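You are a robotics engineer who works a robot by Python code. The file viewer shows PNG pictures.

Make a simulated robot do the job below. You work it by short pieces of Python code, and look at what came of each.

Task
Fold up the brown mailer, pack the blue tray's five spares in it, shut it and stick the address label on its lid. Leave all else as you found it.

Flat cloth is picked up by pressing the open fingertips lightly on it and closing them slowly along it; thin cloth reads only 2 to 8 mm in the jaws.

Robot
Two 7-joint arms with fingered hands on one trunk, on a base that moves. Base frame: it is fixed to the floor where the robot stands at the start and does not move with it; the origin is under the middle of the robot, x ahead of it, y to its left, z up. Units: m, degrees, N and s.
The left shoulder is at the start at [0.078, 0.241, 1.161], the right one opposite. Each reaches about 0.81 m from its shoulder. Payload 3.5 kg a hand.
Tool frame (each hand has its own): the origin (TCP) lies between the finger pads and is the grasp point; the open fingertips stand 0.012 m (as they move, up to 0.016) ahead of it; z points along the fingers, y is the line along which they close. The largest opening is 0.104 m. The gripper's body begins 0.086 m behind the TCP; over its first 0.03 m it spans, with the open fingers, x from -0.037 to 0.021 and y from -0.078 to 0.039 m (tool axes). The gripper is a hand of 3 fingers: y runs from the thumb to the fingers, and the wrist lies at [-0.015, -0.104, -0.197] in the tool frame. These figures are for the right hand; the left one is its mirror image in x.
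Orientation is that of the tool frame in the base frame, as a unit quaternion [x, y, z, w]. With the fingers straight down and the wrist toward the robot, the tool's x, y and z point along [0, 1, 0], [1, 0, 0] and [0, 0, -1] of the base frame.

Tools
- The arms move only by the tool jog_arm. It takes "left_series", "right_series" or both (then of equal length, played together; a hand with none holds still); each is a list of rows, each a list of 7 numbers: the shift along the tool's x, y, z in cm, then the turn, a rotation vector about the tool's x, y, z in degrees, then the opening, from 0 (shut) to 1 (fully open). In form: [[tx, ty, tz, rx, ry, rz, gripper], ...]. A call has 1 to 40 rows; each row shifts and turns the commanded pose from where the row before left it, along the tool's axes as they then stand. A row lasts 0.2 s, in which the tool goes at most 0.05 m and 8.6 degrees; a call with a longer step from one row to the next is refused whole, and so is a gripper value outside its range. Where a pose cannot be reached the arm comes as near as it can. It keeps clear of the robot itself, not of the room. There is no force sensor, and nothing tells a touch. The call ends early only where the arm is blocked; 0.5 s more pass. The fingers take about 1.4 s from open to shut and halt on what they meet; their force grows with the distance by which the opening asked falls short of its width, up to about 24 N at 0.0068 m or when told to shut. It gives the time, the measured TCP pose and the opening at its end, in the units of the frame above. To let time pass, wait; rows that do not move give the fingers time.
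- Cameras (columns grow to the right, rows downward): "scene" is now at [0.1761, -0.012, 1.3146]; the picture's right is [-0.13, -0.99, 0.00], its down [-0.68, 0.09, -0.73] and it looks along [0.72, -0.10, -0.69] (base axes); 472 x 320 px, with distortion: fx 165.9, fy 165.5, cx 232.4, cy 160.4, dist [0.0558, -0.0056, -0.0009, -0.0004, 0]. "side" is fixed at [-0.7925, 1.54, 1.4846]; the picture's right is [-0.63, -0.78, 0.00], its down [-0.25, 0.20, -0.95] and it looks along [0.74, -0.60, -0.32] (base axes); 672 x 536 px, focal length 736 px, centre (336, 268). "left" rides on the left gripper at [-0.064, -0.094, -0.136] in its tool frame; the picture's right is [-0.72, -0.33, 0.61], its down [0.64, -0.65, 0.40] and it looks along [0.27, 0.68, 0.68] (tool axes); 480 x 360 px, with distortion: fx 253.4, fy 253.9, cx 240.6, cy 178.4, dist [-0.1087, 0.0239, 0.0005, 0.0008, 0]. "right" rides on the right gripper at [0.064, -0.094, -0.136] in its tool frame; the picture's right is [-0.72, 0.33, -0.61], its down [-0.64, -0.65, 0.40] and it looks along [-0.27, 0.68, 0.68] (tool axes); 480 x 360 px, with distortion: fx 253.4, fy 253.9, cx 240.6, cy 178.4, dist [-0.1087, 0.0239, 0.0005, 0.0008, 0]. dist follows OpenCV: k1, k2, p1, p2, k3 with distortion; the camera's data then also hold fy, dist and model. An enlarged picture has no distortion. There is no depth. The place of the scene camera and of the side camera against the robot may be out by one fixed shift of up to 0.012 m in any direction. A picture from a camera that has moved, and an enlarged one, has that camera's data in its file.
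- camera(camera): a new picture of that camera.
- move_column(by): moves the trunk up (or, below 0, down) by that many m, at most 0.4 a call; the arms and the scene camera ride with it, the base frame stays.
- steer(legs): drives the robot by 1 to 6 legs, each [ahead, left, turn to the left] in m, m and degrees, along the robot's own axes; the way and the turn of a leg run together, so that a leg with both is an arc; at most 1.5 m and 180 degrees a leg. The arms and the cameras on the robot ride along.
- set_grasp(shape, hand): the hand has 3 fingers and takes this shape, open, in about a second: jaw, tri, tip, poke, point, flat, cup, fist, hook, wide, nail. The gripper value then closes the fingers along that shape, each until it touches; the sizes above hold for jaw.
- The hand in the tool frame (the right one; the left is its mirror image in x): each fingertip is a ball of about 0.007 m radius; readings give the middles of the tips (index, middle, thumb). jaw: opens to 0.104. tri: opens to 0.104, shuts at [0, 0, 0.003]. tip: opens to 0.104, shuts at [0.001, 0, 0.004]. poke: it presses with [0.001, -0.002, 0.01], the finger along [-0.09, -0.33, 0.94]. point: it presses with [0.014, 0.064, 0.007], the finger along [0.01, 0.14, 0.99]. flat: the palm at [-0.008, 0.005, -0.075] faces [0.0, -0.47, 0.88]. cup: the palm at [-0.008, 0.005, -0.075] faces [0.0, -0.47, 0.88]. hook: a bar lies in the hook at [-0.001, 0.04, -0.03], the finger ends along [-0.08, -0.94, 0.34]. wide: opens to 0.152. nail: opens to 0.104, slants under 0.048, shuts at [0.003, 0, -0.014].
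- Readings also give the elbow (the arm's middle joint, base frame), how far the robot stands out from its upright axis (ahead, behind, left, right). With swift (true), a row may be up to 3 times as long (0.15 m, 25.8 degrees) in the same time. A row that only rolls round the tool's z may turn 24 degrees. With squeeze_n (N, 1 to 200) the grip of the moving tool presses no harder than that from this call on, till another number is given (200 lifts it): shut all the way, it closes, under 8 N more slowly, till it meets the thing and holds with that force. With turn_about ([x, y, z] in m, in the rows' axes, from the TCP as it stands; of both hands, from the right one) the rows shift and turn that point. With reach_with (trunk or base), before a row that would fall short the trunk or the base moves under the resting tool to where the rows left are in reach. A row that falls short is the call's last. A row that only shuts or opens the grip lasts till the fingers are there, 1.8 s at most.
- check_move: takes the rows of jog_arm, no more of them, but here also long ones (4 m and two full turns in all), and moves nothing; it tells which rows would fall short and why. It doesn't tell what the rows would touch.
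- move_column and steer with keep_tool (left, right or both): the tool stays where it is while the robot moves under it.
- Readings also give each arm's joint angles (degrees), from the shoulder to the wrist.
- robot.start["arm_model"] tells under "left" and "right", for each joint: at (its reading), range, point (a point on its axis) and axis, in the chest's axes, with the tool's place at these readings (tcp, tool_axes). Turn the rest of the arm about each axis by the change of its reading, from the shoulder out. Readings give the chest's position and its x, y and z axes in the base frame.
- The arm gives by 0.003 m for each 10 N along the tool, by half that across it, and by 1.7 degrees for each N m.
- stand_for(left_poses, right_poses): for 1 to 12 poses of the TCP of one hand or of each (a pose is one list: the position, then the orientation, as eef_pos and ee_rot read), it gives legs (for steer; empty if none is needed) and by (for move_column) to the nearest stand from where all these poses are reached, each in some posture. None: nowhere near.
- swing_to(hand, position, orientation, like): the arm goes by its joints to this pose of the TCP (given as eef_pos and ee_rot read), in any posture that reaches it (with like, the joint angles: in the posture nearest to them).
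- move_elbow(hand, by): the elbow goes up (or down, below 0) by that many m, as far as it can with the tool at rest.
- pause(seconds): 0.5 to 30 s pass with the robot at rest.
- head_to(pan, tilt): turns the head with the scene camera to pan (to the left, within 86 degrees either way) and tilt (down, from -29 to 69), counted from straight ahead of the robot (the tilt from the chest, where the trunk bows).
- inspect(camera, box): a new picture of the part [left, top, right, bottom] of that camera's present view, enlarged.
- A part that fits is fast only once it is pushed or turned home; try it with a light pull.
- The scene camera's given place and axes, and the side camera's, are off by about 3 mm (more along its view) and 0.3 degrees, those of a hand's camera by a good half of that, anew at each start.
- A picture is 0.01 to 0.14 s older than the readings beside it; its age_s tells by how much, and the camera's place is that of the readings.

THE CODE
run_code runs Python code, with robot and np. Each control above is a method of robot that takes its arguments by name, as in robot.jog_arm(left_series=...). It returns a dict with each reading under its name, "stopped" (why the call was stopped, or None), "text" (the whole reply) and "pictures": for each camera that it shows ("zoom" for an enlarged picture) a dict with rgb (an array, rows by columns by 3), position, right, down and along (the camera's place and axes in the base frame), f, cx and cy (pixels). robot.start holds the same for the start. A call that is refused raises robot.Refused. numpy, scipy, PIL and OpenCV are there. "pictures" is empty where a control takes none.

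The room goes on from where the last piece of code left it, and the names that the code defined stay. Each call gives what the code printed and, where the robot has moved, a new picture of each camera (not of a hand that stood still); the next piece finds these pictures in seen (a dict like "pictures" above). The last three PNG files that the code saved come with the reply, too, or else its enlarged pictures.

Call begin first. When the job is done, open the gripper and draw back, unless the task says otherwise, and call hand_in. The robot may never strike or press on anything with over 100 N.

Request:
begin()

```text
The code runs in /workdir/runs/start0.
time: 0.0
left_eef_pos: [0.4763, 0.2143, 0.9061]
left_ee_rot: [0.707, 0.707, 0.0, 0.0]
left_width: 0.1039
left_shape: jaw
left_fingertips: [[-0.0063, 0.0579, 0.0024], [0.0097, 0.0594, 0.0046], [-0.0007, -0.0589, 0.0016]]
left_joint angles: [29.2, 13.9, -10.5, 129.8, 10.5, -109.7, 17.9]
left_elbow: [0.2039, 0.3092, 0.8958]
right_eef_pos: [0.3884, -0.128, 0.887]
right_ee_rot: [0.707, 0.707, 0.0, 0.0]
right_width: 0.1038
right_shape: jaw
right_fingertips: [[0.0067, 0.0577, 0.0035], [-0.011, 0.0591, 0.0037], [-0.0007, -0.0598, 0.0021]]
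right_joint angles: [17.0, 3.5, -28.0, 142.8, -11.6, -114.6, 21.4]
right_elbow: [0.1423, -0.2447, 0.8649]
trunk travel left (down, up): [-0.259, 0.495]
robot x, y, heading: [-0.0018, 0.002, 0.1]
stands out: [0.552, 0.24, 0.367, 0.314]
chest position: [0.0582, 0.0008, 1.1643]
chest axes: [[0.9866, 0.0, -0.1629], [0.0, 1.0, 0.0], [0.1629, 0.0, 0.9866]]
head pan, tilt: [-7.5, 43.5]
at 0 s; pictures: scene, right, left, side
```

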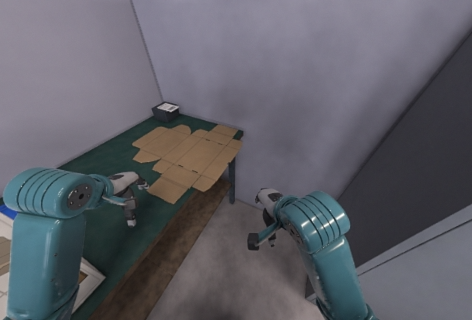

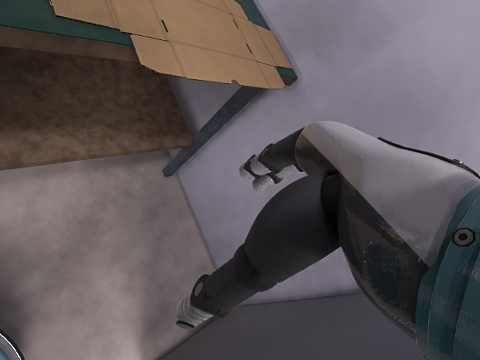

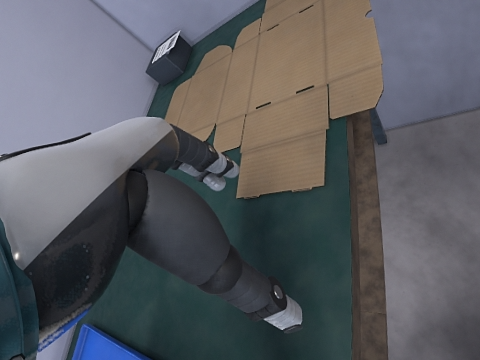

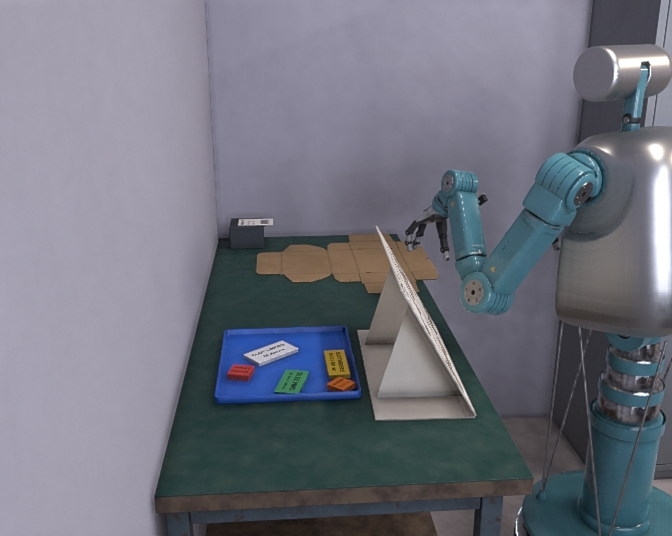

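```python
from PIL import Image
import cv2
print(robot.start.keys())
print(robot.start['arm_model'])
def save(p,name,scale=1):
    im=Image.fromarray(p['rgb'] if isinstance(p,dict) else p)
    if scale!=1: im=im.resize((int(im.width*scale),int(im.height*scale)),Image.LANCZOS)
    im.save(name)
r=robot.inspect(camera='side',box=[200,200,470,320]); save(r['pictures']['zoom'],'z1.png')
print({k:v for k,v in r['pictures']['zoom'].items() if k!='rgb'}, r['pictures']['zoom']['rgb'].shape)
r=robot.inspect(camera='side',box=[200,300,400,430]); save(r['pictures']['zoom'],'z2.png')
r=robot.inspect(camera='scene',box=[120,90,260,210]); save(r['pictures']['zoom'],'z3.png')
for k,p in robot.start['pictures'].items(): print(k,{a:b for a,b in p.items() if a!='rgb'})
```

```text
dict_keys(['stopped', 'text', 'time', 'left_eef_pos', 'left_ee_rot', 'left_width', 'left_shape', 'left_fingertips', 'left_joint angles', 'left_elbow', 'right_eef_pos', 'right_ee_rot', 'right_width', 'right_shape', 'right_fingertips', 'right_joint angles', 'right_elbow', 'trunk travel left (down, up)', 'robot x, y, heading', 'stands out', 'chest position', 'chest axes', 'head pan, tilt', 'pictures', 'arm_model'])
{'left': {'at': [29.15, 13.92, -10.5, 129.81, 10.53, -109.75, 17.93], 'range': [[-66.0, 170.0], [-23.0, 147.0], [-147.0, 147.0], [2.0, 144.0], [-164.0, 164.0], [-115.0, 115.0], [-172.0, 172.0]], 'point': [[0.02, 0.1735, 0.0], [0.02, 0.2405, 0.0], [0.0628, 0.2623, -0.0767], [0.1879, 0.308, -0.243], [0.2478, 0.2842, -0.1751], [0.3184, 0.2293, -0.0083], [0.3582, 0.2293, -0.0462]], 'axis': [[0.0, -1.0, 0.0], [0.8733, 0.0, 0.4871], [-0.4728, -0.2405, 0.8477], [-0.0439, -0.9544, -0.2953], [-0.3733, 0.2898, -0.8813], [-0.2125, -0.9514, -0.2229], [-0.7238, 0.0, 0.69]], 'slides': [False, False, False, False, False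, False, False], 'tcp': [0.4536, 0.2142, -0.1859], 'tool_axes': [[0.0, 1.0, 0.0], [0.9867, 0.0, 0.1628], [0.1628, 0.0, -0.9867]]}, 'right': {'at': [16.98, 3.53, -28.01, 142.82, -11.57, -114.57, 21.43], 'range': [[-66.0, 170.0], [-23.0, 147.0], [-147.0, 147.0], [2.0, 144.0], [-164.0, 164.0], [-115.0, 115.0], [-172.0, 172.0]], 'point': [[0.02, -0.1735, 0.0], [0.02, -0.2405, 0.0], [0.0464, -0.2461, -0.0864], [0.1324, -0.2456, -0.2813], [0.1822, -0.2064, -0.2125], [0.2358, -0.1434, -0.0422], [0.2756, -0.1434, -0.0801]], 'axis': [[0.0, -1.0, 0.0], [-0.9564, 0.0, -0.292], [0.2914, -0.0616, -0.9546], [0.4333, -0.8811, 0.1892], [0.2832, 0.3324, 0.8996], [0.2529, -0.9307, 0.2643], [0.7236, 0.0005, -0.6903]], 'slides': [False, False, False, False, False, False, False], 'tcp': [0.3709, -0.1282, -0.2198], 'tool_axes': [[-0.0008, 1.0, 0.0], [0.9867, 0.0007, 0.1624], [0.1624, 0.0001, -0.9867]]}}
{'position': array([-0.7925,  1.54  ,  1.4846]), 'right': array([-0.6294, -0.7771,  0.    ]), 'down': array([-0.2493,  0.2019, -0.9471]), 'along': array([ 0.736 , -0.5961, -0.3209]), 'f': 1832.6, 'cx': 338.5, 'cy': 287.9, 'age_s': 0.098} (536, 672, 3)
scene {'position': array([ 0.1761, -0.012 ,  1.3146]), 'right': array([-0.1313, -0.9913,  0.    ]), 'down': array([-0.6818,  0.0903, -0.726 ]), 'along': array([ 0.7197, -0.0953, -0.6877]), 'f': 165.9, 'cx': 232.4, 'cy': 160.4, 'fy': 165.5, 'dist': array([ 0.0558, -0.0056, -0.0009, -0.0004,  0.    ]), 'model': 'radial', 'age_s': 0.083}
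right {'position': array([ 0.2948, -0.0641,  1.023 ]), 'right': array([ 0.3272, -0.7177,  0.6147]), 'down': array([-0.6525, -0.6421, -0.4023]), 'along': array([ 0.6835, -0.2695, -0.6784]), 'f': 253.4, 'cx': 240.6, 'cy': 178.4, 'fy': 253.9, 'dist': array([-0.1087,  0.0239,  0.0005,  0.0008,  0.    ]), 'model': 'radial', 'age_s': 0.098}
left {'position': array([0.3823, 0.149 , 1.0422]), 'right': array([-0.3267, -0.7188, -0.6137]), 'down': array([-0.6526,  0.6413, -0.4036]), 'along': array([ 0.6836,  0.2686, -0.6786]), 'f': 253.4, 'cx': 240.6, 'cy': 178.4, 'fy': 253.9, 'dist': array([-0.1087,  0.0239,  0.0005,  0.0008,  0.    ]), 'model': 'radial', 'age_s': 0.09}
side {'position': array([-0.7925,  1.54  ,  1.4846]), 'right': array([-0.6294, -0.7771,  0.    ]), 'down': array([-0.2493,  0.2019, -0.9471]), 'along': array([ 0.736 , -0.5961, -0.3209]), 'f': 736.3, 'cx': 336.0, 'cy': 268.0, 'age_s': 0.098}
at 0 s; pictures: z1.png, z2.png, z3.png
```

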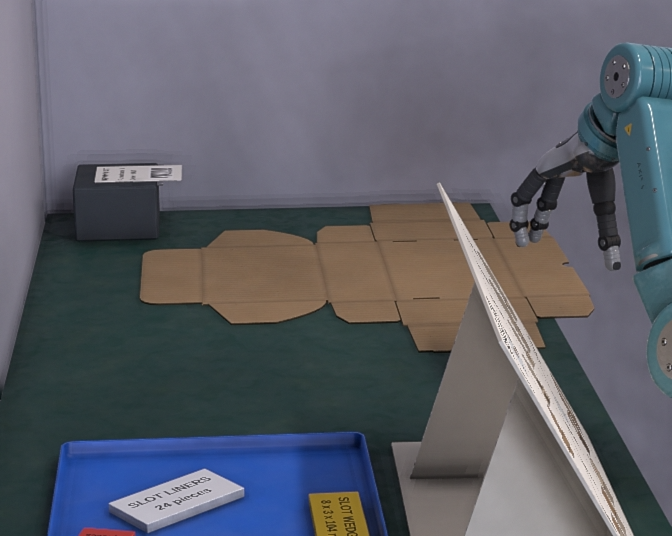

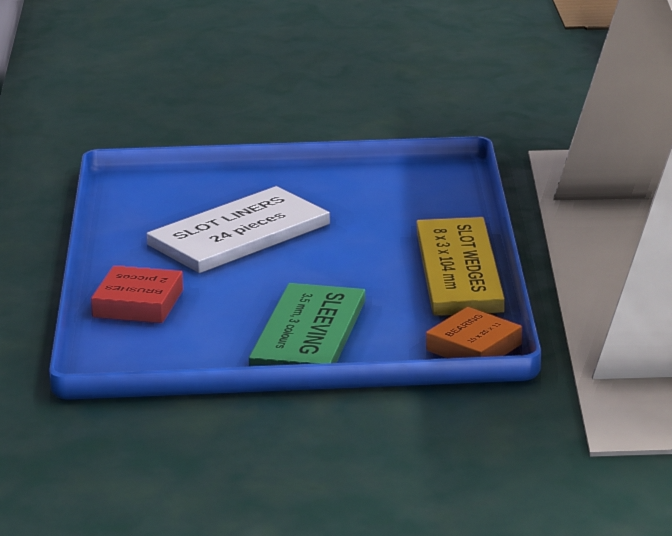

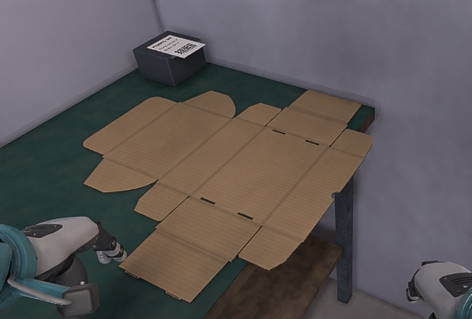

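```python
r=robot.head_to(pan=65,tilt=40)
print(r['text'])
p=r['pictures']['scene'] if 'scene' in r['pictures'] else robot.camera(camera='scene')['pictures']['scene']
save(p,'z1.png',2)
```

```text
time: 1.8
left_eef_pos: [0.4763, 0.2143, 0.9061]
left_ee_rot: [0.707, 0.707, 0.0, 0.0]
left_width: 0.1039
left_shape: jaw
left_fingertips: [[-0.0063, 0.0579, 0.0024], [0.0097, 0.0594, 0.0046], [-0.0007, -0.0589, 0.0016]]
left_joint angles: [29.2, 13.9, -10.5, 129.8, 10.5, -109.8, 17.9]
left_elbow: [0.2039, 0.3092, 0.8958]
right_eef_pos: [0.3884, -0.128, 0.887]
right_ee_rot: [0.707, 0.707, 0.0, 0.0]
right_width: 0.1038
right_shape: jaw
right_fingertips: [[0.0067, 0.0577, 0.0035], [-0.011, 0.0591, 0.0037], [-0.0007, -0.0598, 0.0021]]
right_joint angles: [17.0, 3.5, -28.0, 142.8, -11.6, -114.6, 21.4]
right_elbow: [0.1423, -0.2447, 0.8649]
trunk travel left (down, up): [-0.259, 0.495]
robot x, y, heading: [-0.0018, 0.002, 0.1]
stands out: [0.552, 0.24, 0.367, 0.314]
chest position: [0.0582, 0.0008, 1.1643]
chest axes: [[0.9866, 0.0, -0.1629], [0.0, 1.0, 0.0], [0.1629, 0.0, 0.9866]]
head pan, tilt: [65.0, 40.0]
at 2 s; pictures: scene, side, z1.png
```

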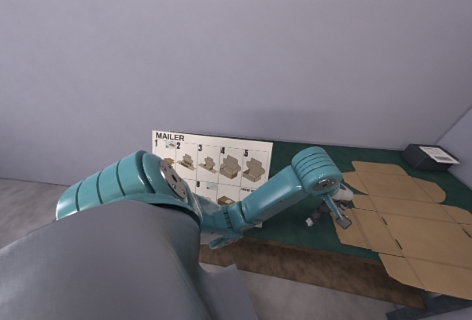

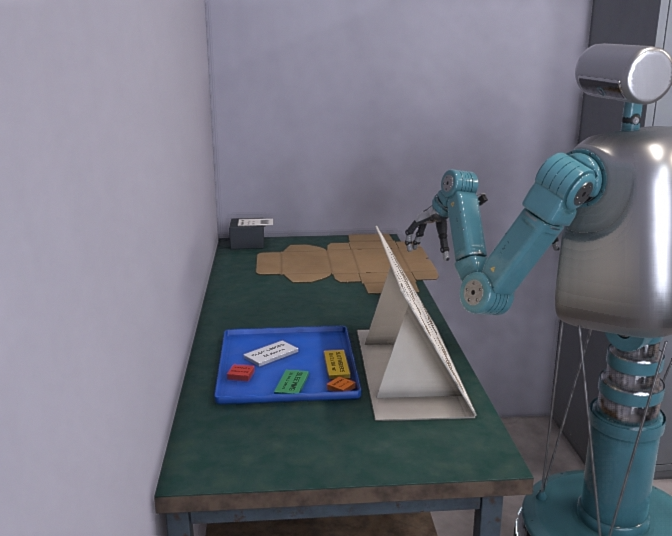

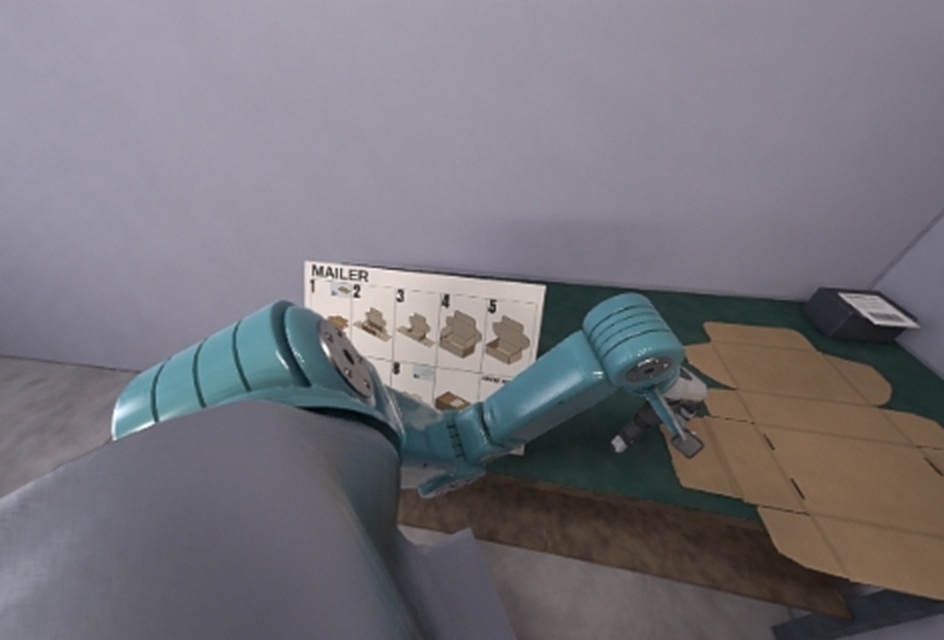

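```python
from scipy.spatial.transform import Rotation as Rot
np.set_printoptions(precision=4,suppress=True,linewidth=160)
def Kd(p):
    K=np.array([[p['f'],0,p['cx']],[0,p.get('fy',p['f']),p['cy']],[0,0,1.]])
    d=np.array(p['dist'],float) if 'dist' in p else np.zeros(5)
    return K,d
def Rc(p):
    M=np.array([p['right'],p['down'],p['along']],float).T
    U,_,V=np.linalg.svd(M); return U@V
def ray(p,u,v):
    K,d=Kd(p)
    n=cv2.undistortPointsIter(np.array([[[u,v]]],float),K,d,None,None,(cv2.TERM_CRITERIA_COUNT|cv2.TERM_CRITERIA_EPS,50,1e-9))[0,0]
    w=Rc(p)@np.array([n[0],n[1],1]); return np.array(p['position'],float),w/np.linalg.norm(w)
def onz(p,u,v,z):
    o,w=ray(p,u,v); return o+w*(z-o[2])/w[2]
def onplane(p,u,v,p0,n):
    o,w=ray(p,u,v); return o+w*np.dot(np.array(p0)-o,n)/np.dot(w,n)
def proj(p,P):
    P=np.atleast_2d(np.array(P,float)); K,d=Kd(p)
    c=(P-np.array(p['position']))@Rc(p)
    uv,_=cv2.projectPoints(c,np.zeros(3),np.zeros(3),K,d); return uv[:,0]
def tri(*obs):
    A=np.zeros((3,3));b=np.zeros(3);rs=[]
    for p,u,v in obs:
        o,w=ray(p,u,v);M=np.eye(3)-np.outer(w,w);A+=M;b+=M@o;rs.append((o,M))
    X=np.linalg.solve(A,b); return X,[round(float(np.linalg.norm(M@(X-o))),4) for o,M in rs]
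S0=robot.start['pictures']
# blank corner front-left flap
print(tri((S0['side'],437,278),(S0['left'],376,106)))
print(tri((S0['side'],367,292),(S0['left'],237,198)))
print(tri((S0['side'],418,291),(S0['left'],324,186)))
print(tri((S0['scene'],147,191),(S0['left'],237,198)))
for uv in [(532,480),(156,497),(219,238),(398,234)]:
    print(uv,onz(S0['side'],*uv,0.75),onz(S0['side'],*uv,0.8))
```

```text
(array([0.5846, 0.0529, 0.7761]), [0.0033, 0.0033])
(array([0.6306, 0.2768, 0.7702]), [0.0007, 0.0007])
(array([0.5489, 0.1631, 0.7715]), [0.0013, 0.0013])
(array([0.5749, 0.2455, 0.8257]), [0.0049, 0.0049])
(532, 480) [-0.1778  0.6182  0.75  ] [-0.2196  0.6809  0.8   ]
(156, 497) [0.1771 1.1302 0.75  ] [0.1111 1.1581 0.8   ]
(219, 238) [1.4097 0.2886 0.75  ] [1.2598 0.3738 0.8   ]
(398, 234) [ 1.0486 -0.2384  0.75  ] [ 0.9232 -0.1173  0.8   ]
at 2 s; pictures: none, as the robot has not moved
```

```python
P65=p
print(tri((S0['side'],377,227),(P65,273,142)))
print(tri((S0['side'],467,408),(P65,150,236)))
r=robot.head_to(pan=-80,tilt=35)
Pm=r['pictures']['scene']; save(Pm,'z1.png',2)
print({a:b for a,b in Pm.items() if a!='rgb'})
r=robot.inspect(camera='side',box=[470,330,672,536]); save(r['pictures']['zoom'],'z2.png')
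```

```text
(array([0.4275, 0.4297, 1.0272]), [0.0002, 0.0002])
(array([0.0201, 0.4913, 0.7402]), [0.0441, 0.0441])
Traceback (most recent call last):
  File "code4", line 6, in <module>
    Pm=r['pictures']['scene']; save(Pm,'z1.png',2)
       ~~~~~~~~~~~~~^^^^^^^^^
KeyError: 'scene'
at 5 s; pictures: scene, side
```

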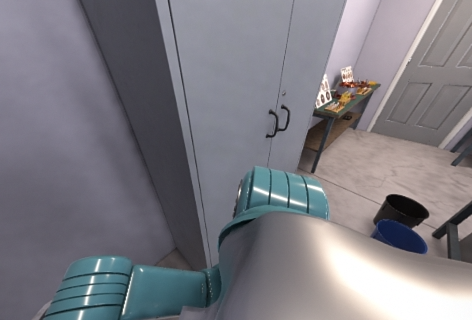

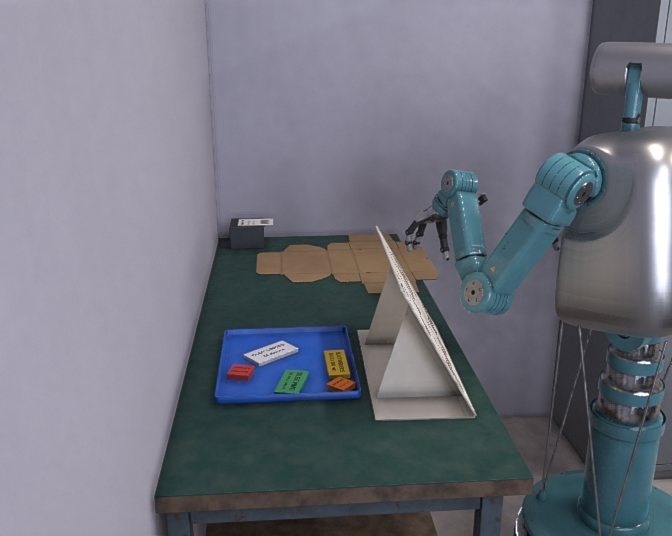

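```python
Pm=seen['scene']
a0=np.radians(55.1)
N=np.array([np.cos(a0),np.sin(a0),0]);T=np.array([np.sin(a0),-np.cos(a0),0])
def tn(P): P=np.array(P); return np.array([P@T,P@N,P[2]])
for uv in [(186,247),(168,262),(298,172),(212,265)]:
    print(uv,tn(onz(Pm,*uv,0)))
for uv in [(236,200),(258,207),(308,299)]:
    print(uv,tn(onz(S0['scene'],*uv,0)))
for uv in [(532,480),(156,497),(219,238),(398,234),(437,278),(257,274),(257,253),(367,292),(418,291),(349,235),(475,417),(375,420),(358,331),(216,402),(361,398),(230,248),(264,248)]:
    print(uv,tn(onz(S0['side'],*uv,0.77)))
print(tn([0.4275, 0.4297, 1.0272]))
```

```text
(186, 247) [ 0.8923 -0.2572  0.    ]
(168, 262) [ 0.8923 -0.1078  0.    ]
(298, 172) [ 0.7107 -1.7654  0.    ]
(212, 265) [ 0.6455 -0.3194  0.    ]
(236, 200) [0.9284 0.4557 0.    ]
(258, 207) [0.954  0.2512 0.    ]
(308, 299) [ 0.5174 -0.2293  0.    ]
(532, 480) [-0.5276  0.4163  0.77  ]
(156, 497) [-0.5294  1.0223  0.77  ]
(219, 238) [0.9224 1.0369 0.77  ]
(398, 234) [0.9275 0.4155 0.77  ]
(437, 278) [0.4615 0.3721 0.77  ]
(257, 274) [0.5345 0.8953 0.77  ]
(257, 253) [0.7412 0.9014 0.77  ]
(367, 292) [0.3609 0.5881 0.77  ]
(418, 291) [0.3587 0.4463 0.77  ]
(349, 235) [0.9273 0.5877 0.77  ]
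(475, 417) [-0.323  0.459  0.77 ]
(375, 420) [-0.3204  0.6492  0.77  ]
(358, 331) [0.0962 0.6396 0.77  ]
(216, 402) [-0.2299  0.953   0.77  ]
(361, 398) [-0.2342  0.6667  0.77  ]
(230, 248) [0.8023 0.9916 0.77  ]
(264, 248) [0.7943 0.8801 0.77  ]
[0.1048 0.597  1.0272]
at 5 s; pictures: none, as the robot has not moved
```

```python
r=robot.move_column(by=0.23)
print(r['left_eef_pos'],r['right_eef_pos'],r['chest position'],r['chest axes'],r['left_elbow'])
r=robot.steer(legs=[[0,0,60]])
print(r['text'])
r=robot.head_to(pan=8,tilt=50)
```

```text
[0.4771, 0.2127, 1.1367] [0.388, -0.1286, 1.116] [0.0104, -0.0006, 1.3924] [[0.9996, 0.0, -0.0269], [0.0, 1.0, 0.0], [0.0269, 0.0, 0.9996]] [0.188, 0.3051, 1.1401]
time: 10.9
left_eef_pos: [0.0555, 0.5187, 1.1372]
left_ee_rot: [0.262, 0.965, -0.001, 0.001]
left_width: 0.1039
left_shape: jaw
left_fingertips: [[-0.0063, 0.0579, 0.0024], [0.0097, 0.0594, 0.0046], [-0.0007, -0.0589, 0.0016]]
left_joint angles: [27.9, 13.6, -11.7, 118.3, 11.4, -104.7, 17.2]
left_elbow: [-0.171, 0.3168, 1.1411]
right_eef_pos: [0.3065, 0.2708, 1.1185]
right_ee_rot: [0.261, 0.965, -0.002, -0.001]
right_width: 0.1038
right_shape: jaw
right_fingertips: [[0.0067, 0.0577, 0.0035], [-0.011, 0.0591, 0.0037], [-0.0007, -0.0598, 0.0021]]
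right_joint angles: [13.4, -2.6, -21.3, 133.2, -11.8, -110.2, 14.4]
right_elbow: [0.2421, -0.0086, 1.1037]
trunk travel left (down, up): [-0.486, 0.268]
robot x, y, heading: [-0.0002, -0.0013, 59.7]
stands out: [0.552, 0.24, 0.366, 0.296]
chest position: [0.0049, 0.0073, 1.3914]
chest axes: [[0.5036, 0.8635, -0.0266], [-0.8638, 0.5038, -0.0002], [0.0132, 0.023, 0.9996]]
head pan, tilt: [-80.0, 35.0]
at 13 s; pictures: scene, right, left, side
```

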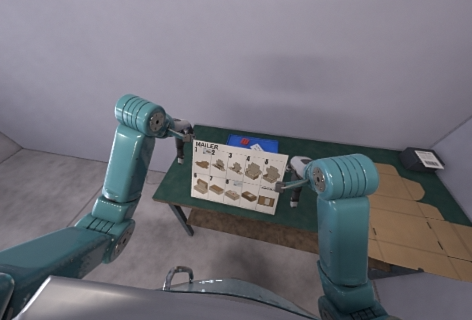

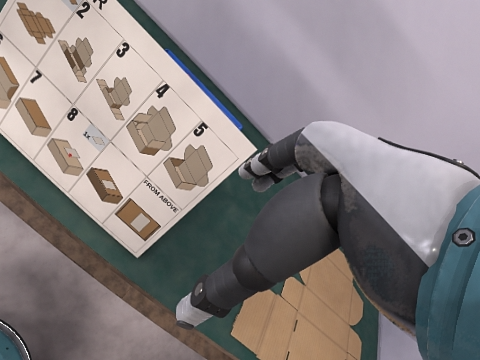

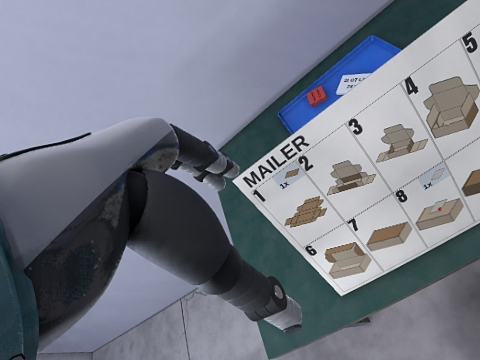

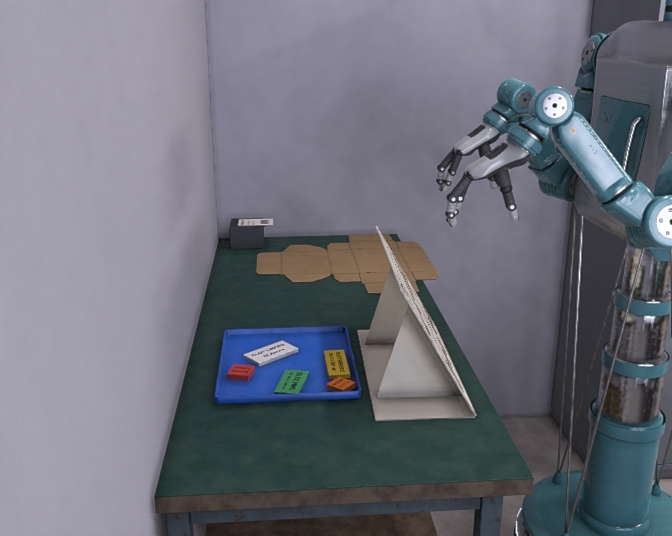

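```python
def zoom(cam,box,name=None,scale=1,rot=0):
    p=robot.inspect(camera=cam,box=[int(b) for b in box])['pictures']['zoom']
    if name:
        im=Image.fromarray(p['rgb'])
        if scale!=1: im=im.resize((int(im.width*scale),int(im.height*scale)),Image.LANCZOS)
        if rot: im=im.rotate(rot,Image.BICUBIC,expand=True)
        im.save(name)
    return p
zoom('scene',[185,135,295,220],'z1.png',2.2)
zoom('left',[270,110,430,230],'z2.png',2)
zoom('left',[310,170,470,290],'z3.png',2)
```

```text
at 13 s; pictures: z1.png, z2.png, z3.png
```

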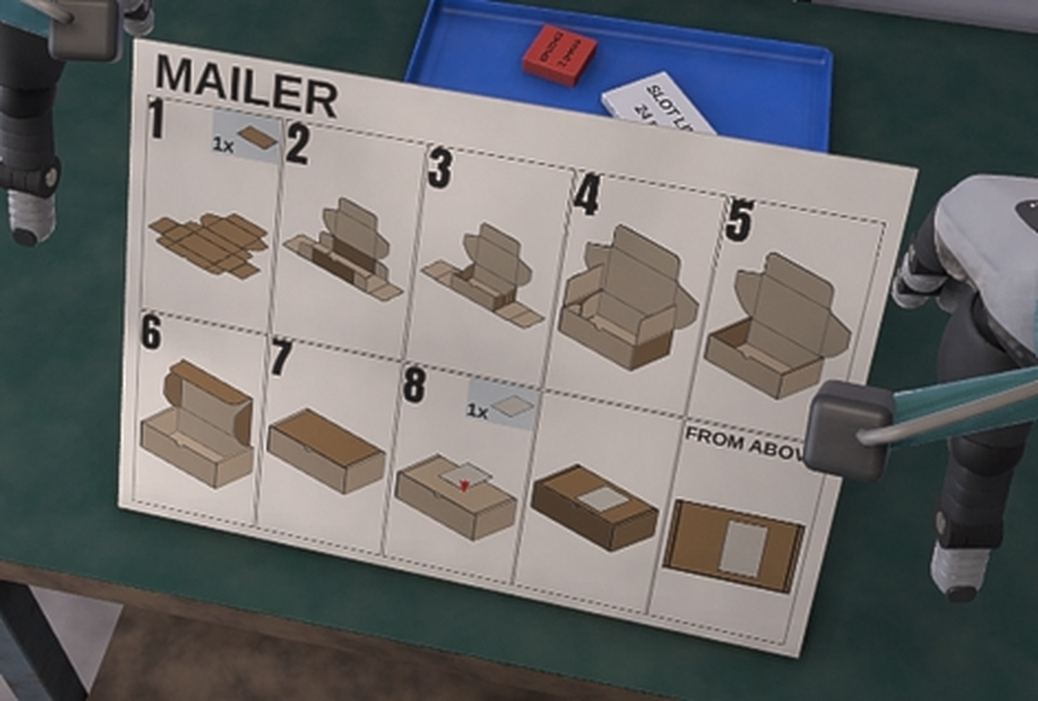

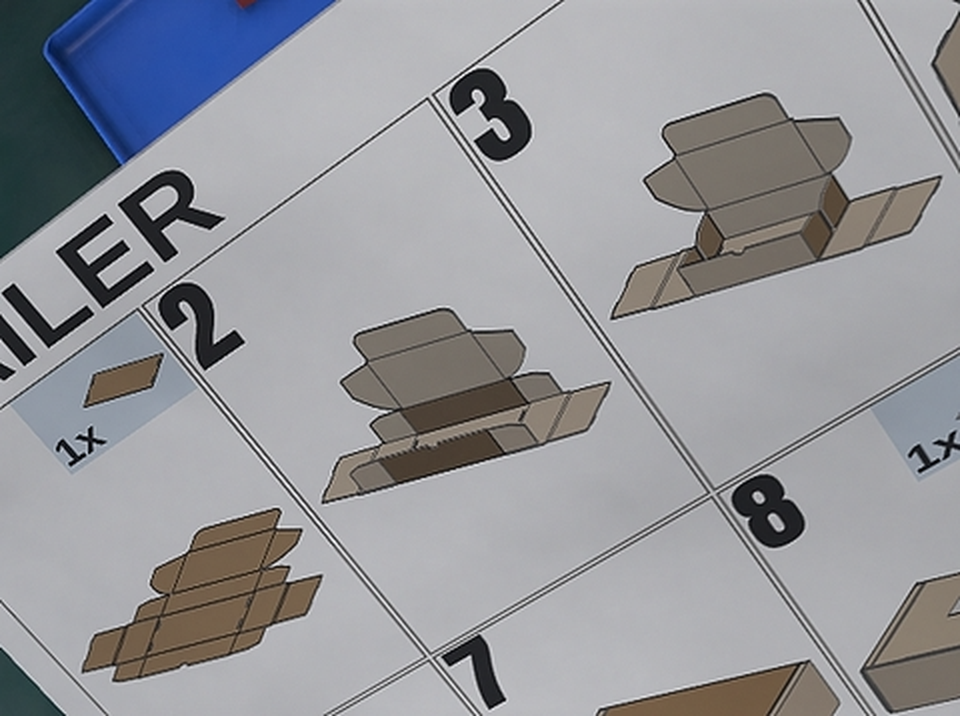

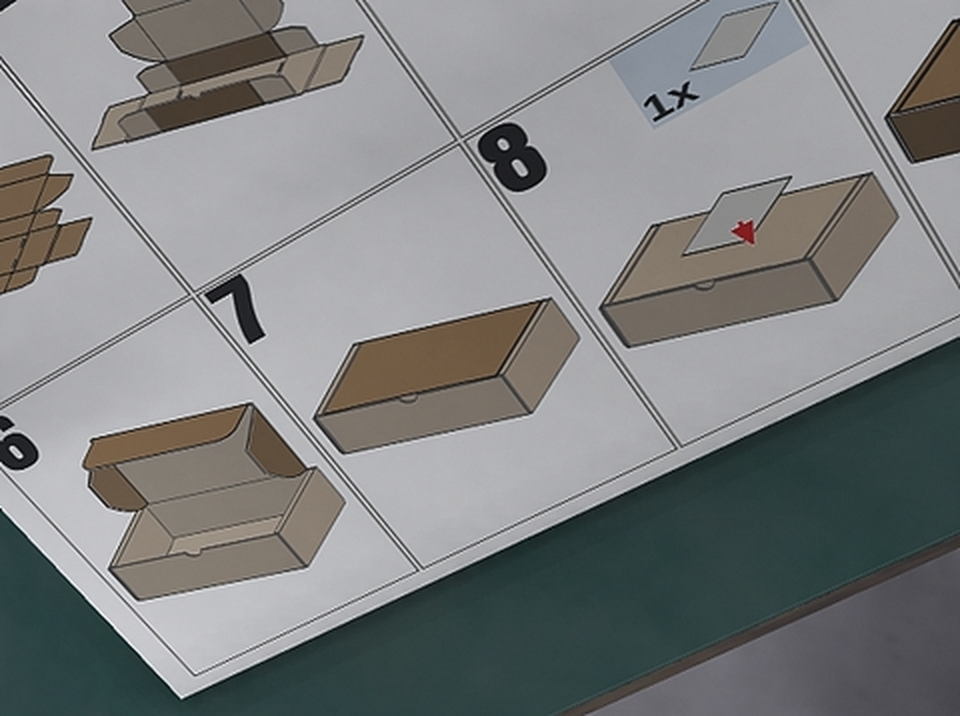

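```python
zoom('right',[110,90,240,200],'z1.png',2,rot=40)
zoom('right',[70,150,200,260],'z2.png',2,rot=40)
zoom('right',[20,90,130,190],'z3.png',2,rot=40)
```

```text
at 13 s; pictures: z1.png, z2.png, z3.png
```

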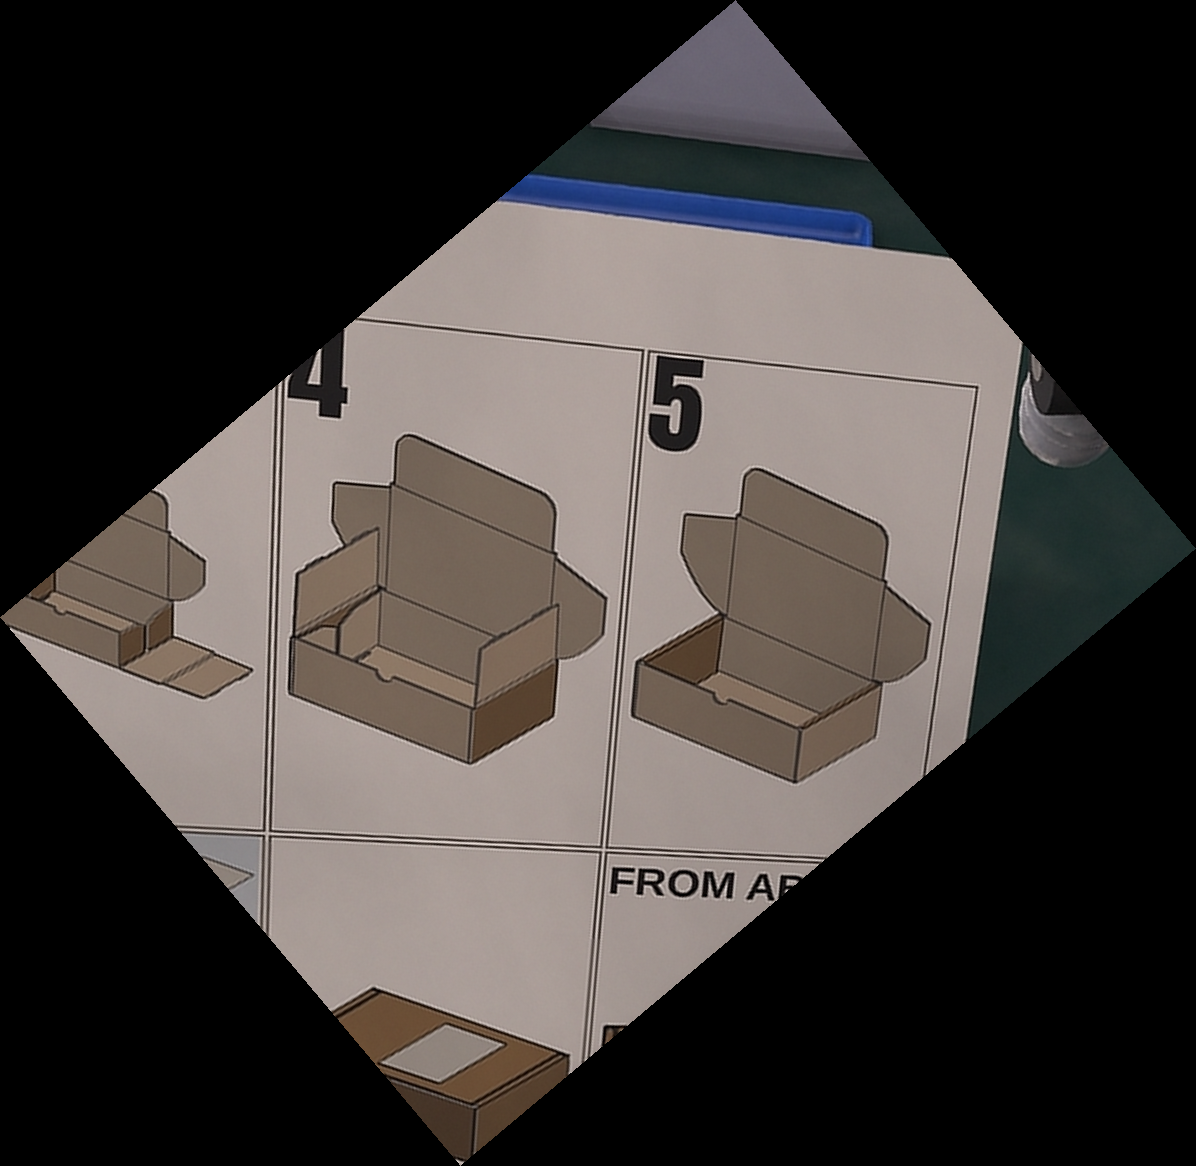

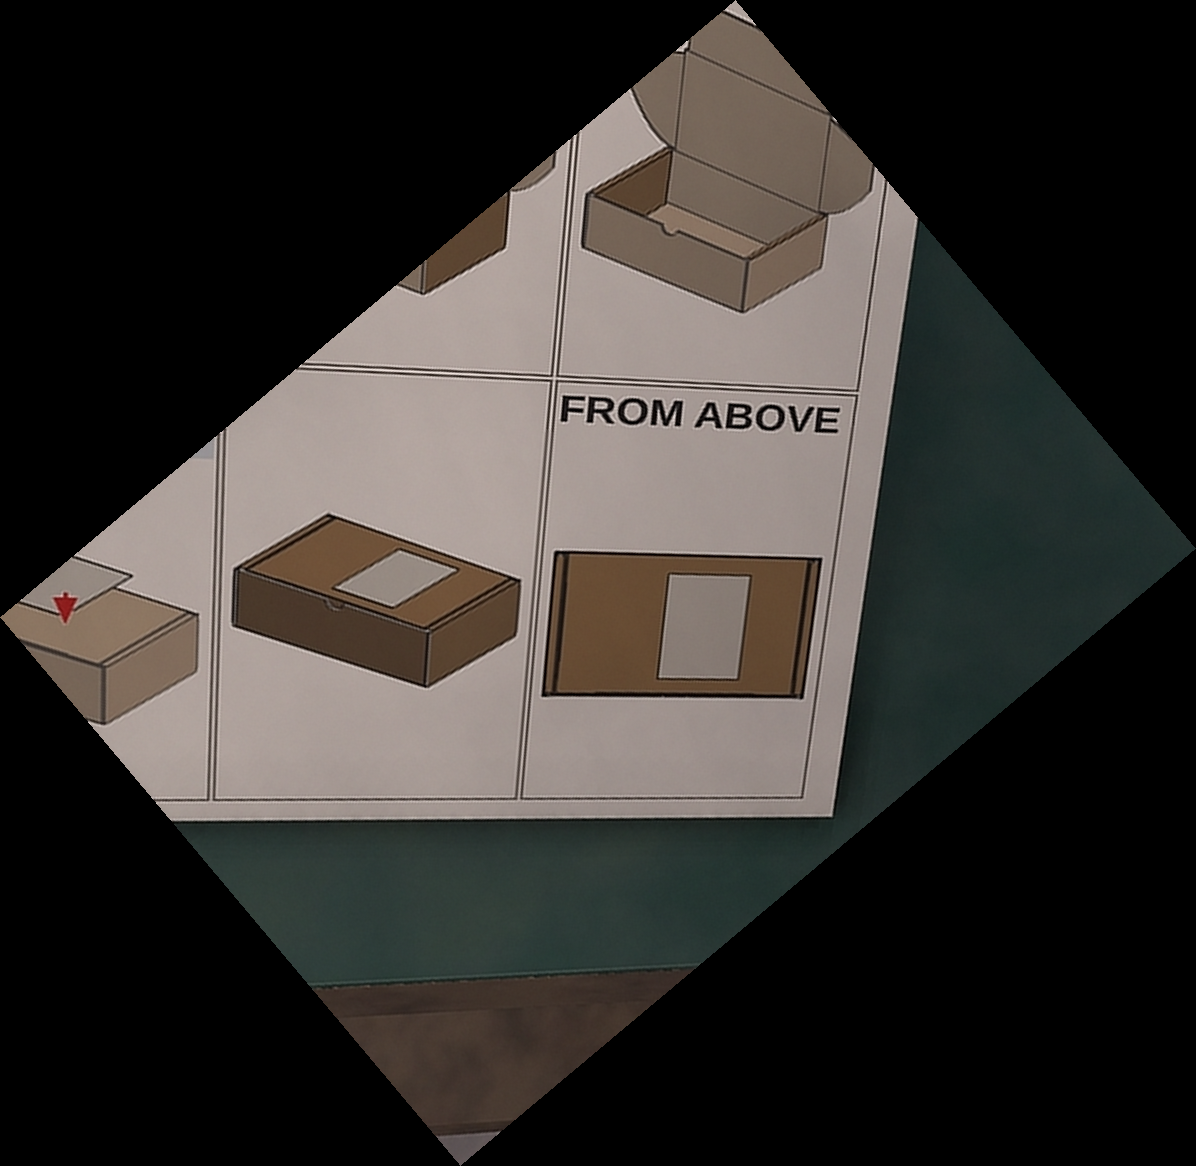

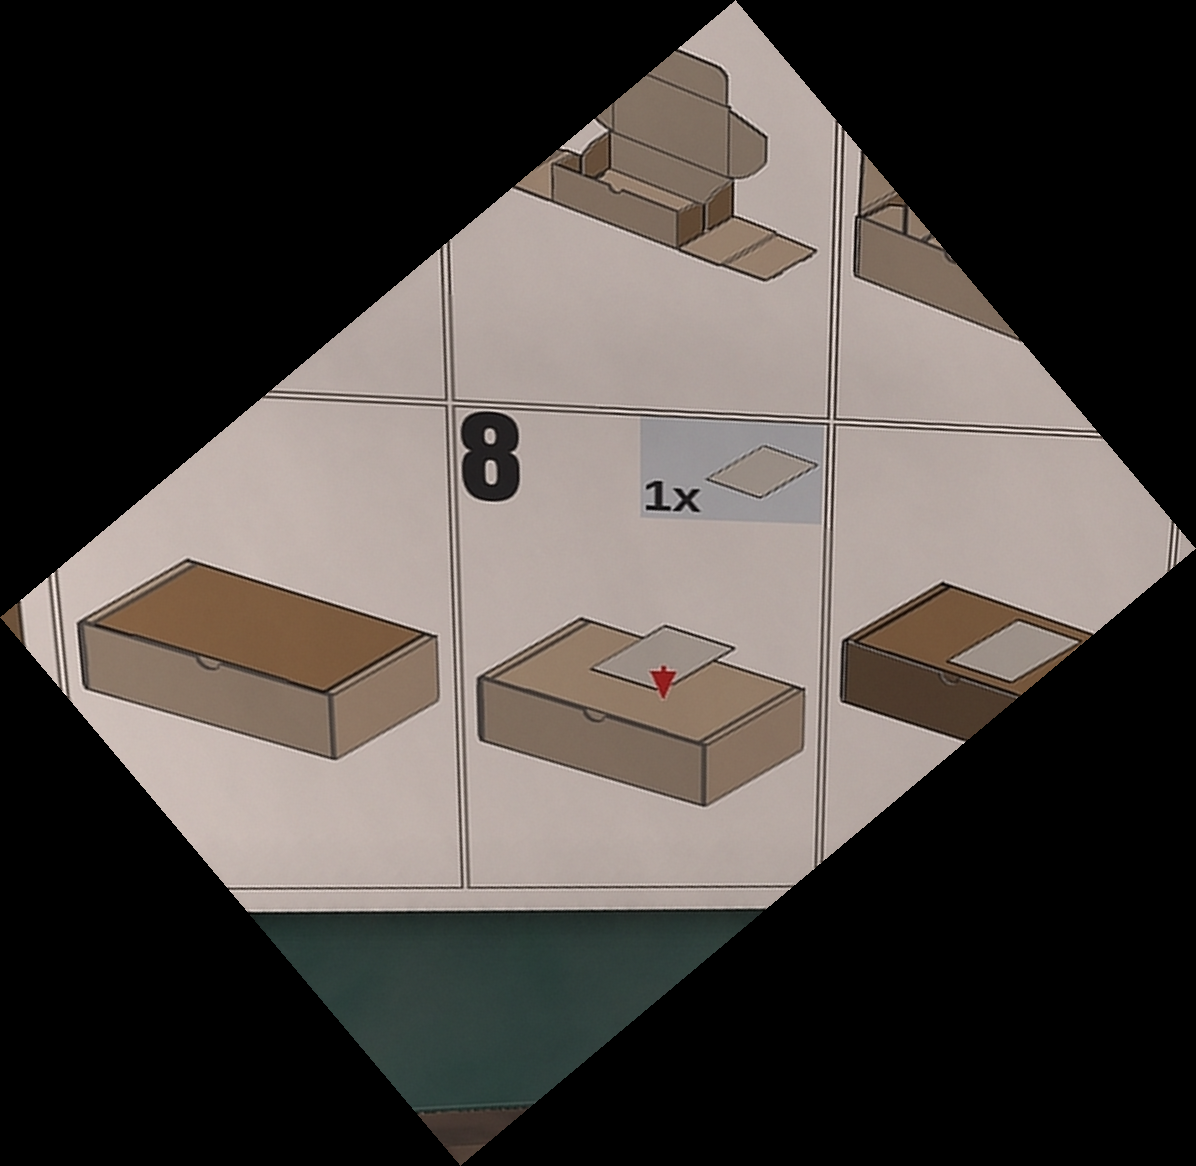

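```python
r=robot.steer(legs=[[0,0,-4.6],[0.05,-0.1,0],[0.0,-0.38,0]])
print(r['text'])
print(tn(list(r['robot x, y, heading'][:2])+[0]))
r=robot.head_to(pan=-12,tilt=50)
```

```text
time: 16.5
left_eef_pos: [0.5298, 0.2732, 1.1394]
left_ee_rot: [0.298, 0.955, -0.001, -0.001]
left_width: 0.1039
left_shape: jaw
left_fingertips: [[-0.0063, 0.0579, 0.0024], [0.0097, 0.0594, 0.0046], [-0.0007, -0.0589, 0.0016]]
left_joint angles: [28.0, 13.6, -11.8, 118.3, 11.3, -104.8, 17.2]
left_elbow: [0.2846, 0.0908, 1.1417]
right_eef_pos: [0.7602, 0.0068, 1.117]
right_ee_rot: [0.298, 0.955, -0.001, -0.004]
right_width: 0.1038
right_shape: jaw
right_fingertips: [[0.0067, 0.0577, 0.0035], [-0.011, 0.0591, 0.0037], [-0.0007, -0.0598, 0.0021]]
right_joint angles: [13.4, -2.6, -21.2, 133.2, -11.7, -110.2, 14.4]
right_elbow: [0.676, -0.2647, 1.103]
trunk travel left (down, up): [-0.486, 0.268]
robot x, y, heading: [0.4334, -0.2365, 55.4]
stands out: [0.552, 0.24, 0.364, 0.298]
chest position: [0.4396, -0.2316, 1.3922]
chest axes: [[0.5694, 0.8217, -0.0265], [-0.8219, 0.5696, 0.0019], [0.0167, 0.0207, 0.9996]]
head pan, tilt: [7.9, 50.0]
[0.4908 0.054  0.    ]
at 18 s; pictures: scene, right, left, side
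```

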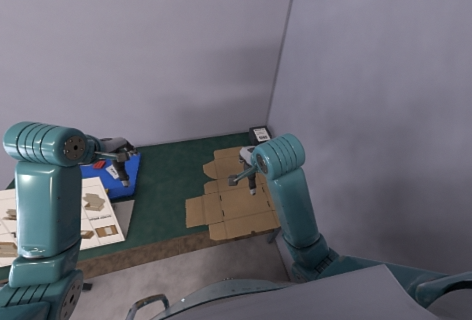

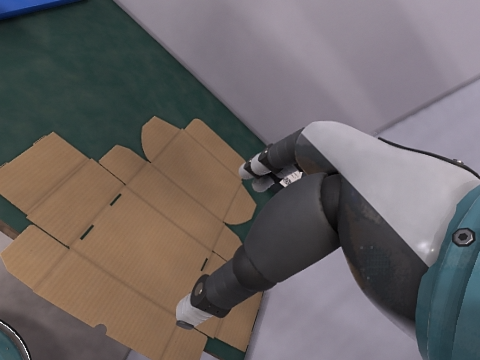

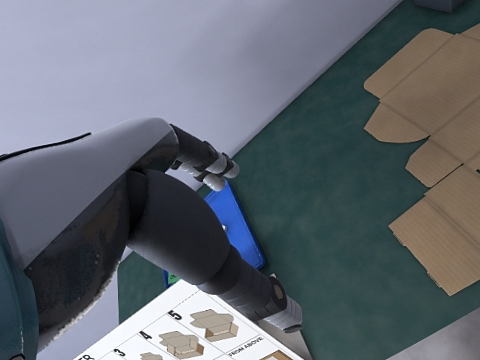

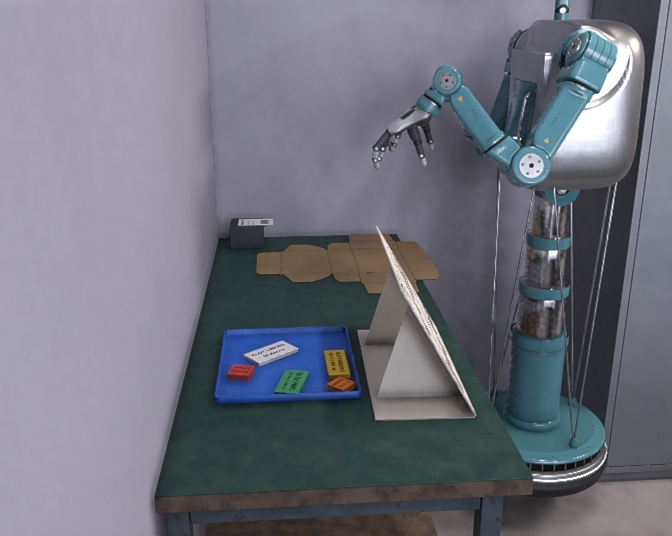

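```python
B=np.array([T,N,[0,0,1.]])   # base -> bench
def W(p):
    q=dict(p)
    for k in ['position','right','down','along']: q[k]=B@np.array(p[k],float)
    return q
def cam(name): return W(robot.camera(camera=name)['pictures'][name])
def zm(c,box,name=None,scale=1,rot=0): return W(zoom(c,box,name,scale,rot))
LAST={}
def upd(r):
    LAST.update({k:v for k,v in r.items() if k!='pictures'}); return r
def pose(h,r=None):
    r=r or LAST
    return B@np.array(r[h+'_eef_pos']), B@Rot.from_quat(r[h+'_ee_rot']).as_matrix()
CMD={};GR={'left':1.0,'right':1.0}
def sync(h=None):
    for k in ([h] if h else ['left','right']): CMD[k]=pose(k)
upd(robot.pause(seconds=0.5)); sync()
def rx(a): return Rot.from_euler('x',a,degrees=True).as_matrix()
def ry(a): return Rot.from_euler('y',a,degrees=True).as_matrix()
def rz(a): return Rot.from_euler('z',a,degrees=True).as_matrix()
RD=np.array([[-1,0,0],[0,1,0],[0,0,-1.]])  # fingers down, wrist toward robot (columns x,y,z)
def interp(start,g0,wps,v=0.03,w=7.0):
    """wps: list of (pos,R,grip[,v]) -> list of (pos,R,grip)"""
    p0,R0=start;out=[]
    for wp in wps:
        p=p0 if wp[0] is None else np.array(wp[0],float)
        R=R0 if len(wp)<2 or wp[1] is None else wp[1]
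        g=g0 if len(wp)<3 or wp[2] is None else wp[2]
        vv=wp[3] if len(wp)>3 else v
        rv=Rot.from_matrix(R0.T@R).as_rotvec()
        n=max(1,int(np.ceil(np.linalg.norm(p-p0)/vv-1e-6)),int(np.ceil(np.degrees(np.linalg.norm(rv))/w-1e-6)))
        for i in range(1,n+1):
            s=i/n; out.append((p0+(p-p0)*s,R0@Rot.from_rotvec(rv*s).as_matrix(),g0+(g-g0)*s))
        p0,R0,g0=p,R,g
    return out
def torows(start,seq):
    p0,R0=start;rows=[]
    for p,R,g in seq:
        d=R0.T@(p-p0)*100; rv=np.degrees(Rot.from_matrix(R0.T@R).as_rotvec())
        rows.append([float(x) for x in list(d)+list(rv)+[min(1,max(0,g))]]); p0,R0=p,R
    return rows
def status(hs=('left','right')):
    for h in hs:
        p,R=pose(h);pc,Rk=CMD[h]
        print(h,'pos',p,'err mm',np.round((p-pc)*1000,1),'rot err',np.round(np.degrees(Rot.from_matrix(R@Rk.T).as_rotvec()),1),'w',LAST[h+'_width'],'elbow',np.round(B@np.array(LAST[h+'_elbow']),3),'q',LAST[h+'_joint angles'])
def go(left=None,right=None,v=0.03,w=7.0,quiet=False,**kw):
    seqs={h:interp(CMD[h],GR[h],wp,v,w) for h,wp in (('left',left),('right',right)) if wp}
    n=max(len(s) for s in seqs.values())
    for h in seqs: seqs[h]+= [seqs[h][-1]]*(n-len(seqs[h]))
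    for i in range(0,n,40):
        args={h+'_series':torows(CMD[h],s[i:i+40]) for h,s in seqs.items()}
        r=upd(robot.jog_arm(**args,**kw))
        for h,s in seqs.items():
            e=s[i:i+40][-1]; CMD[h]=(e[0],e[1]);GR[h]=e[2]
        if r['stopped']:
            print('STOPPED',r['stopped']); status(seqs.keys())
            for h in seqs: sync(h)
            return False
    if not quiet: status(seqs.keys())
    return True
def chk(left=None,right=None):
    args={}
    seqs={h:interp(CMD[h],GR[h],wp,0.08,20) for h,wp in (('left',left),('right',right)) if wp}
    n=max(len(s) for s in seqs.values())
    for h in seqs: seqs[h]+= [seqs[h][-1]]*(n-len(seqs[h]))
    r=robot.check_move(**{h+'_series':torows(CMD[h],s) for h,s in seqs.items()})
    print(n,'rows:',r['text']); return r
def ortho(p,z,x0,x1,y0,y1,res=0.0006,name=None,grid=0.05):
    xs=np.arange(x0,x1,res);ys=np.arange(y1,y0,-res)
    X,Y=np.meshgrid(xs,ys);P=np.stack([X,Y,np.full_like(X,z)],-1).reshape(-1,3)
    c=(P-p['position'])@Rc(p);K,d=Kd(p)
    x=c[:,0]/c[:,2];y=c[:,1]/c[:,2];r2=x*x+y*y
    k=1+d[0]*r2+d[1]*r2*r2
    xd=x*k+2*d[2]*x*y+d[3]*(r2+2*x*x);yd=y*k+d[2]*(r2+2*y*y)+2*d[3]*x*y
    u=(K[0,0]*xd+K[0,2]);v=(K[1,1]*yd+K[1,2]);u[c[:,2]<=0]=-10
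    im=cv2.remap(p['rgb'],u.reshape(X.shape).astype(np.float32),v.reshape(X.shape).astype(np.float32),cv2.INTER_CUBIC)
    im=np.ascontiguousarray(im)
    if grid:
        for gx in np.arange(np.ceil(x0/grid)*grid,x1,grid):
            for gy in np.arange(np.ceil(y0/grid)*grid,y1,grid):
                cv2.drawMarker(im,(int(round((gx-x0)/res)),int(round((y1-gy)/res))),(0,255,255),cv2.MARKER_CROSS,7,1)
            cv2.putText(im,'%.2f'%gx,(int((gx-x0)/res)-15,12),0,0.4,(255,255,0),1)
        for gy in np.arange(np.ceil(y0/grid)*grid,y1,grid): cv2.putText(im,'%.2f'%gy,(0,int((y1-gy)/res)+4),0,0.4,(255,255,0),1)
    if name: save(im,name)
    return im
status()
print(pose('right')[1])
go(left=[([0.2,0.48,1.16],RD)],right=[([0.47,0.42,1.13],RD)])
```

```text
left pos [0.2758 0.527  1.1382] err mm [0. 0. 0.] rot err [0. 0. 0.] w 0.1039 elbow [0.181 0.237 1.142] q [28.0, 13.6, -11.8, 118.3, 11.4, -104.8, 17.2]
right pos [0.6192 0.44   1.118 ] err mm [0. 0. 0.] rot err [0. 0. 0.] w 0.1038 elbow [0.706 0.17  1.103] q [13.4, -2.6, -21.3, 133.2, -11.7, -110.2, 14.4]
[[-1.     -0.0017  0.0006]
 [-0.0017  1.     -0.0019]
 [-0.0006 -0.0019 -1.    ]]
STOPPED stopped in row 1 (right hand): the arm was blocked; the commanded pose is now the measured one
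left pos [0.2758 0.5271 1.1382] err mm [ 75.8  47.1 -21.8] rot err [-0.1 -0.1  0.2] w 0.1039 elbow [0.186 0.237 1.139] q [28.0, 13.6, -11.8, 118.3, 11.4, -104.8, 17.2]
right pos [0.6176 0.4397 1.1166] err mm [147.6  19.7 -13.4] rot err [-0.1 -0.   0.1] w 0.1038 elbow [0.896 0.282 1.232] q [50.8, 37.8, -64.7, 133.2, 27.4, -101.5, 73.7]
at 20 s; pictures: scene, side
```

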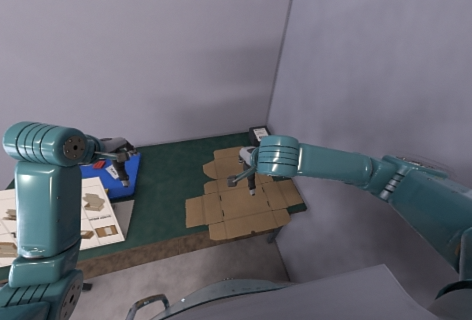

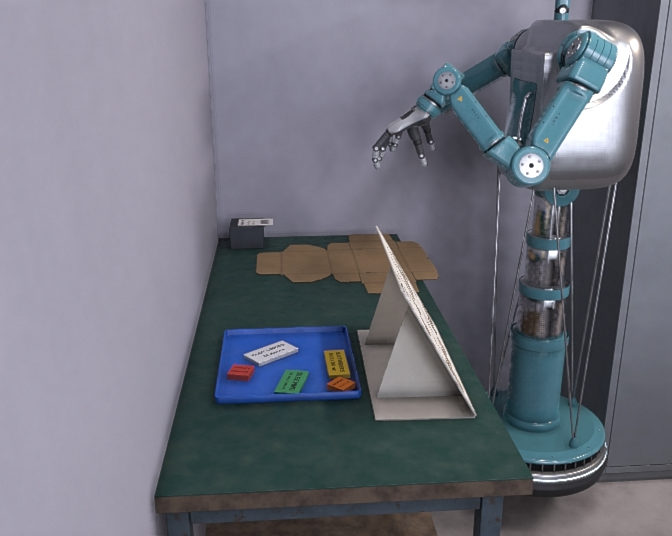

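```python
r=upd(robot.steer(legs=[[0,0.12,0]]));print(r['stopped'],tn(list(r['robot x, y, heading'][:2])+[0]),r['robot x, y, heading'],r['stands out'])
sync();status()
r=upd(robot.move_elbow(hand='right',by=-0.1));print(r['stopped'],r['stands out']);sync();status()
```

```text
None [0.3733 0.0486 0.    ] [0.334, -0.1737, 55.1] [0.552, 0.24, 0.365, 0.476]
left pos [0.1578 0.5256 1.1374] err mm [0. 0. 0.] rot err [0. 0. 0.] w 0.1039 elbow [0.067 0.239 1.137] q [28.0, 13.6, -11.7, 118.3, 11.4, -104.8, 17.2]
right pos [0.4989 0.4401 1.1167] err mm [0. 0. 0.] rot err [0. 0. 0.] w 0.1038 elbow [0.778 0.284 1.236] q [50.7, 37.9, -64.6, 133.2, 27.4, -101.5, 73.6]
None [0.552, 0.24, 0.366, 0.394]
left pos [0.1566 0.5249 1.1383] err mm [0. 0. 0.] rot err [0. 0. 0.] w 0.1039 elbow [0.067 0.236 1.14 ] q [28.0, 13.6, -11.7, 118.3, 11.4, -104.8, 17.2]
right pos [0.4973 0.4395 1.1169] err mm [0. 0. 0.] rot err [0. 0. 0.] w 0.1038 elbow [0.7   0.222 1.133] q [25.6, 19.6, -36.8, 133.2, 8.2, -110.9, 43.5]
at 23 s; pictures: scene, right, left, side
```

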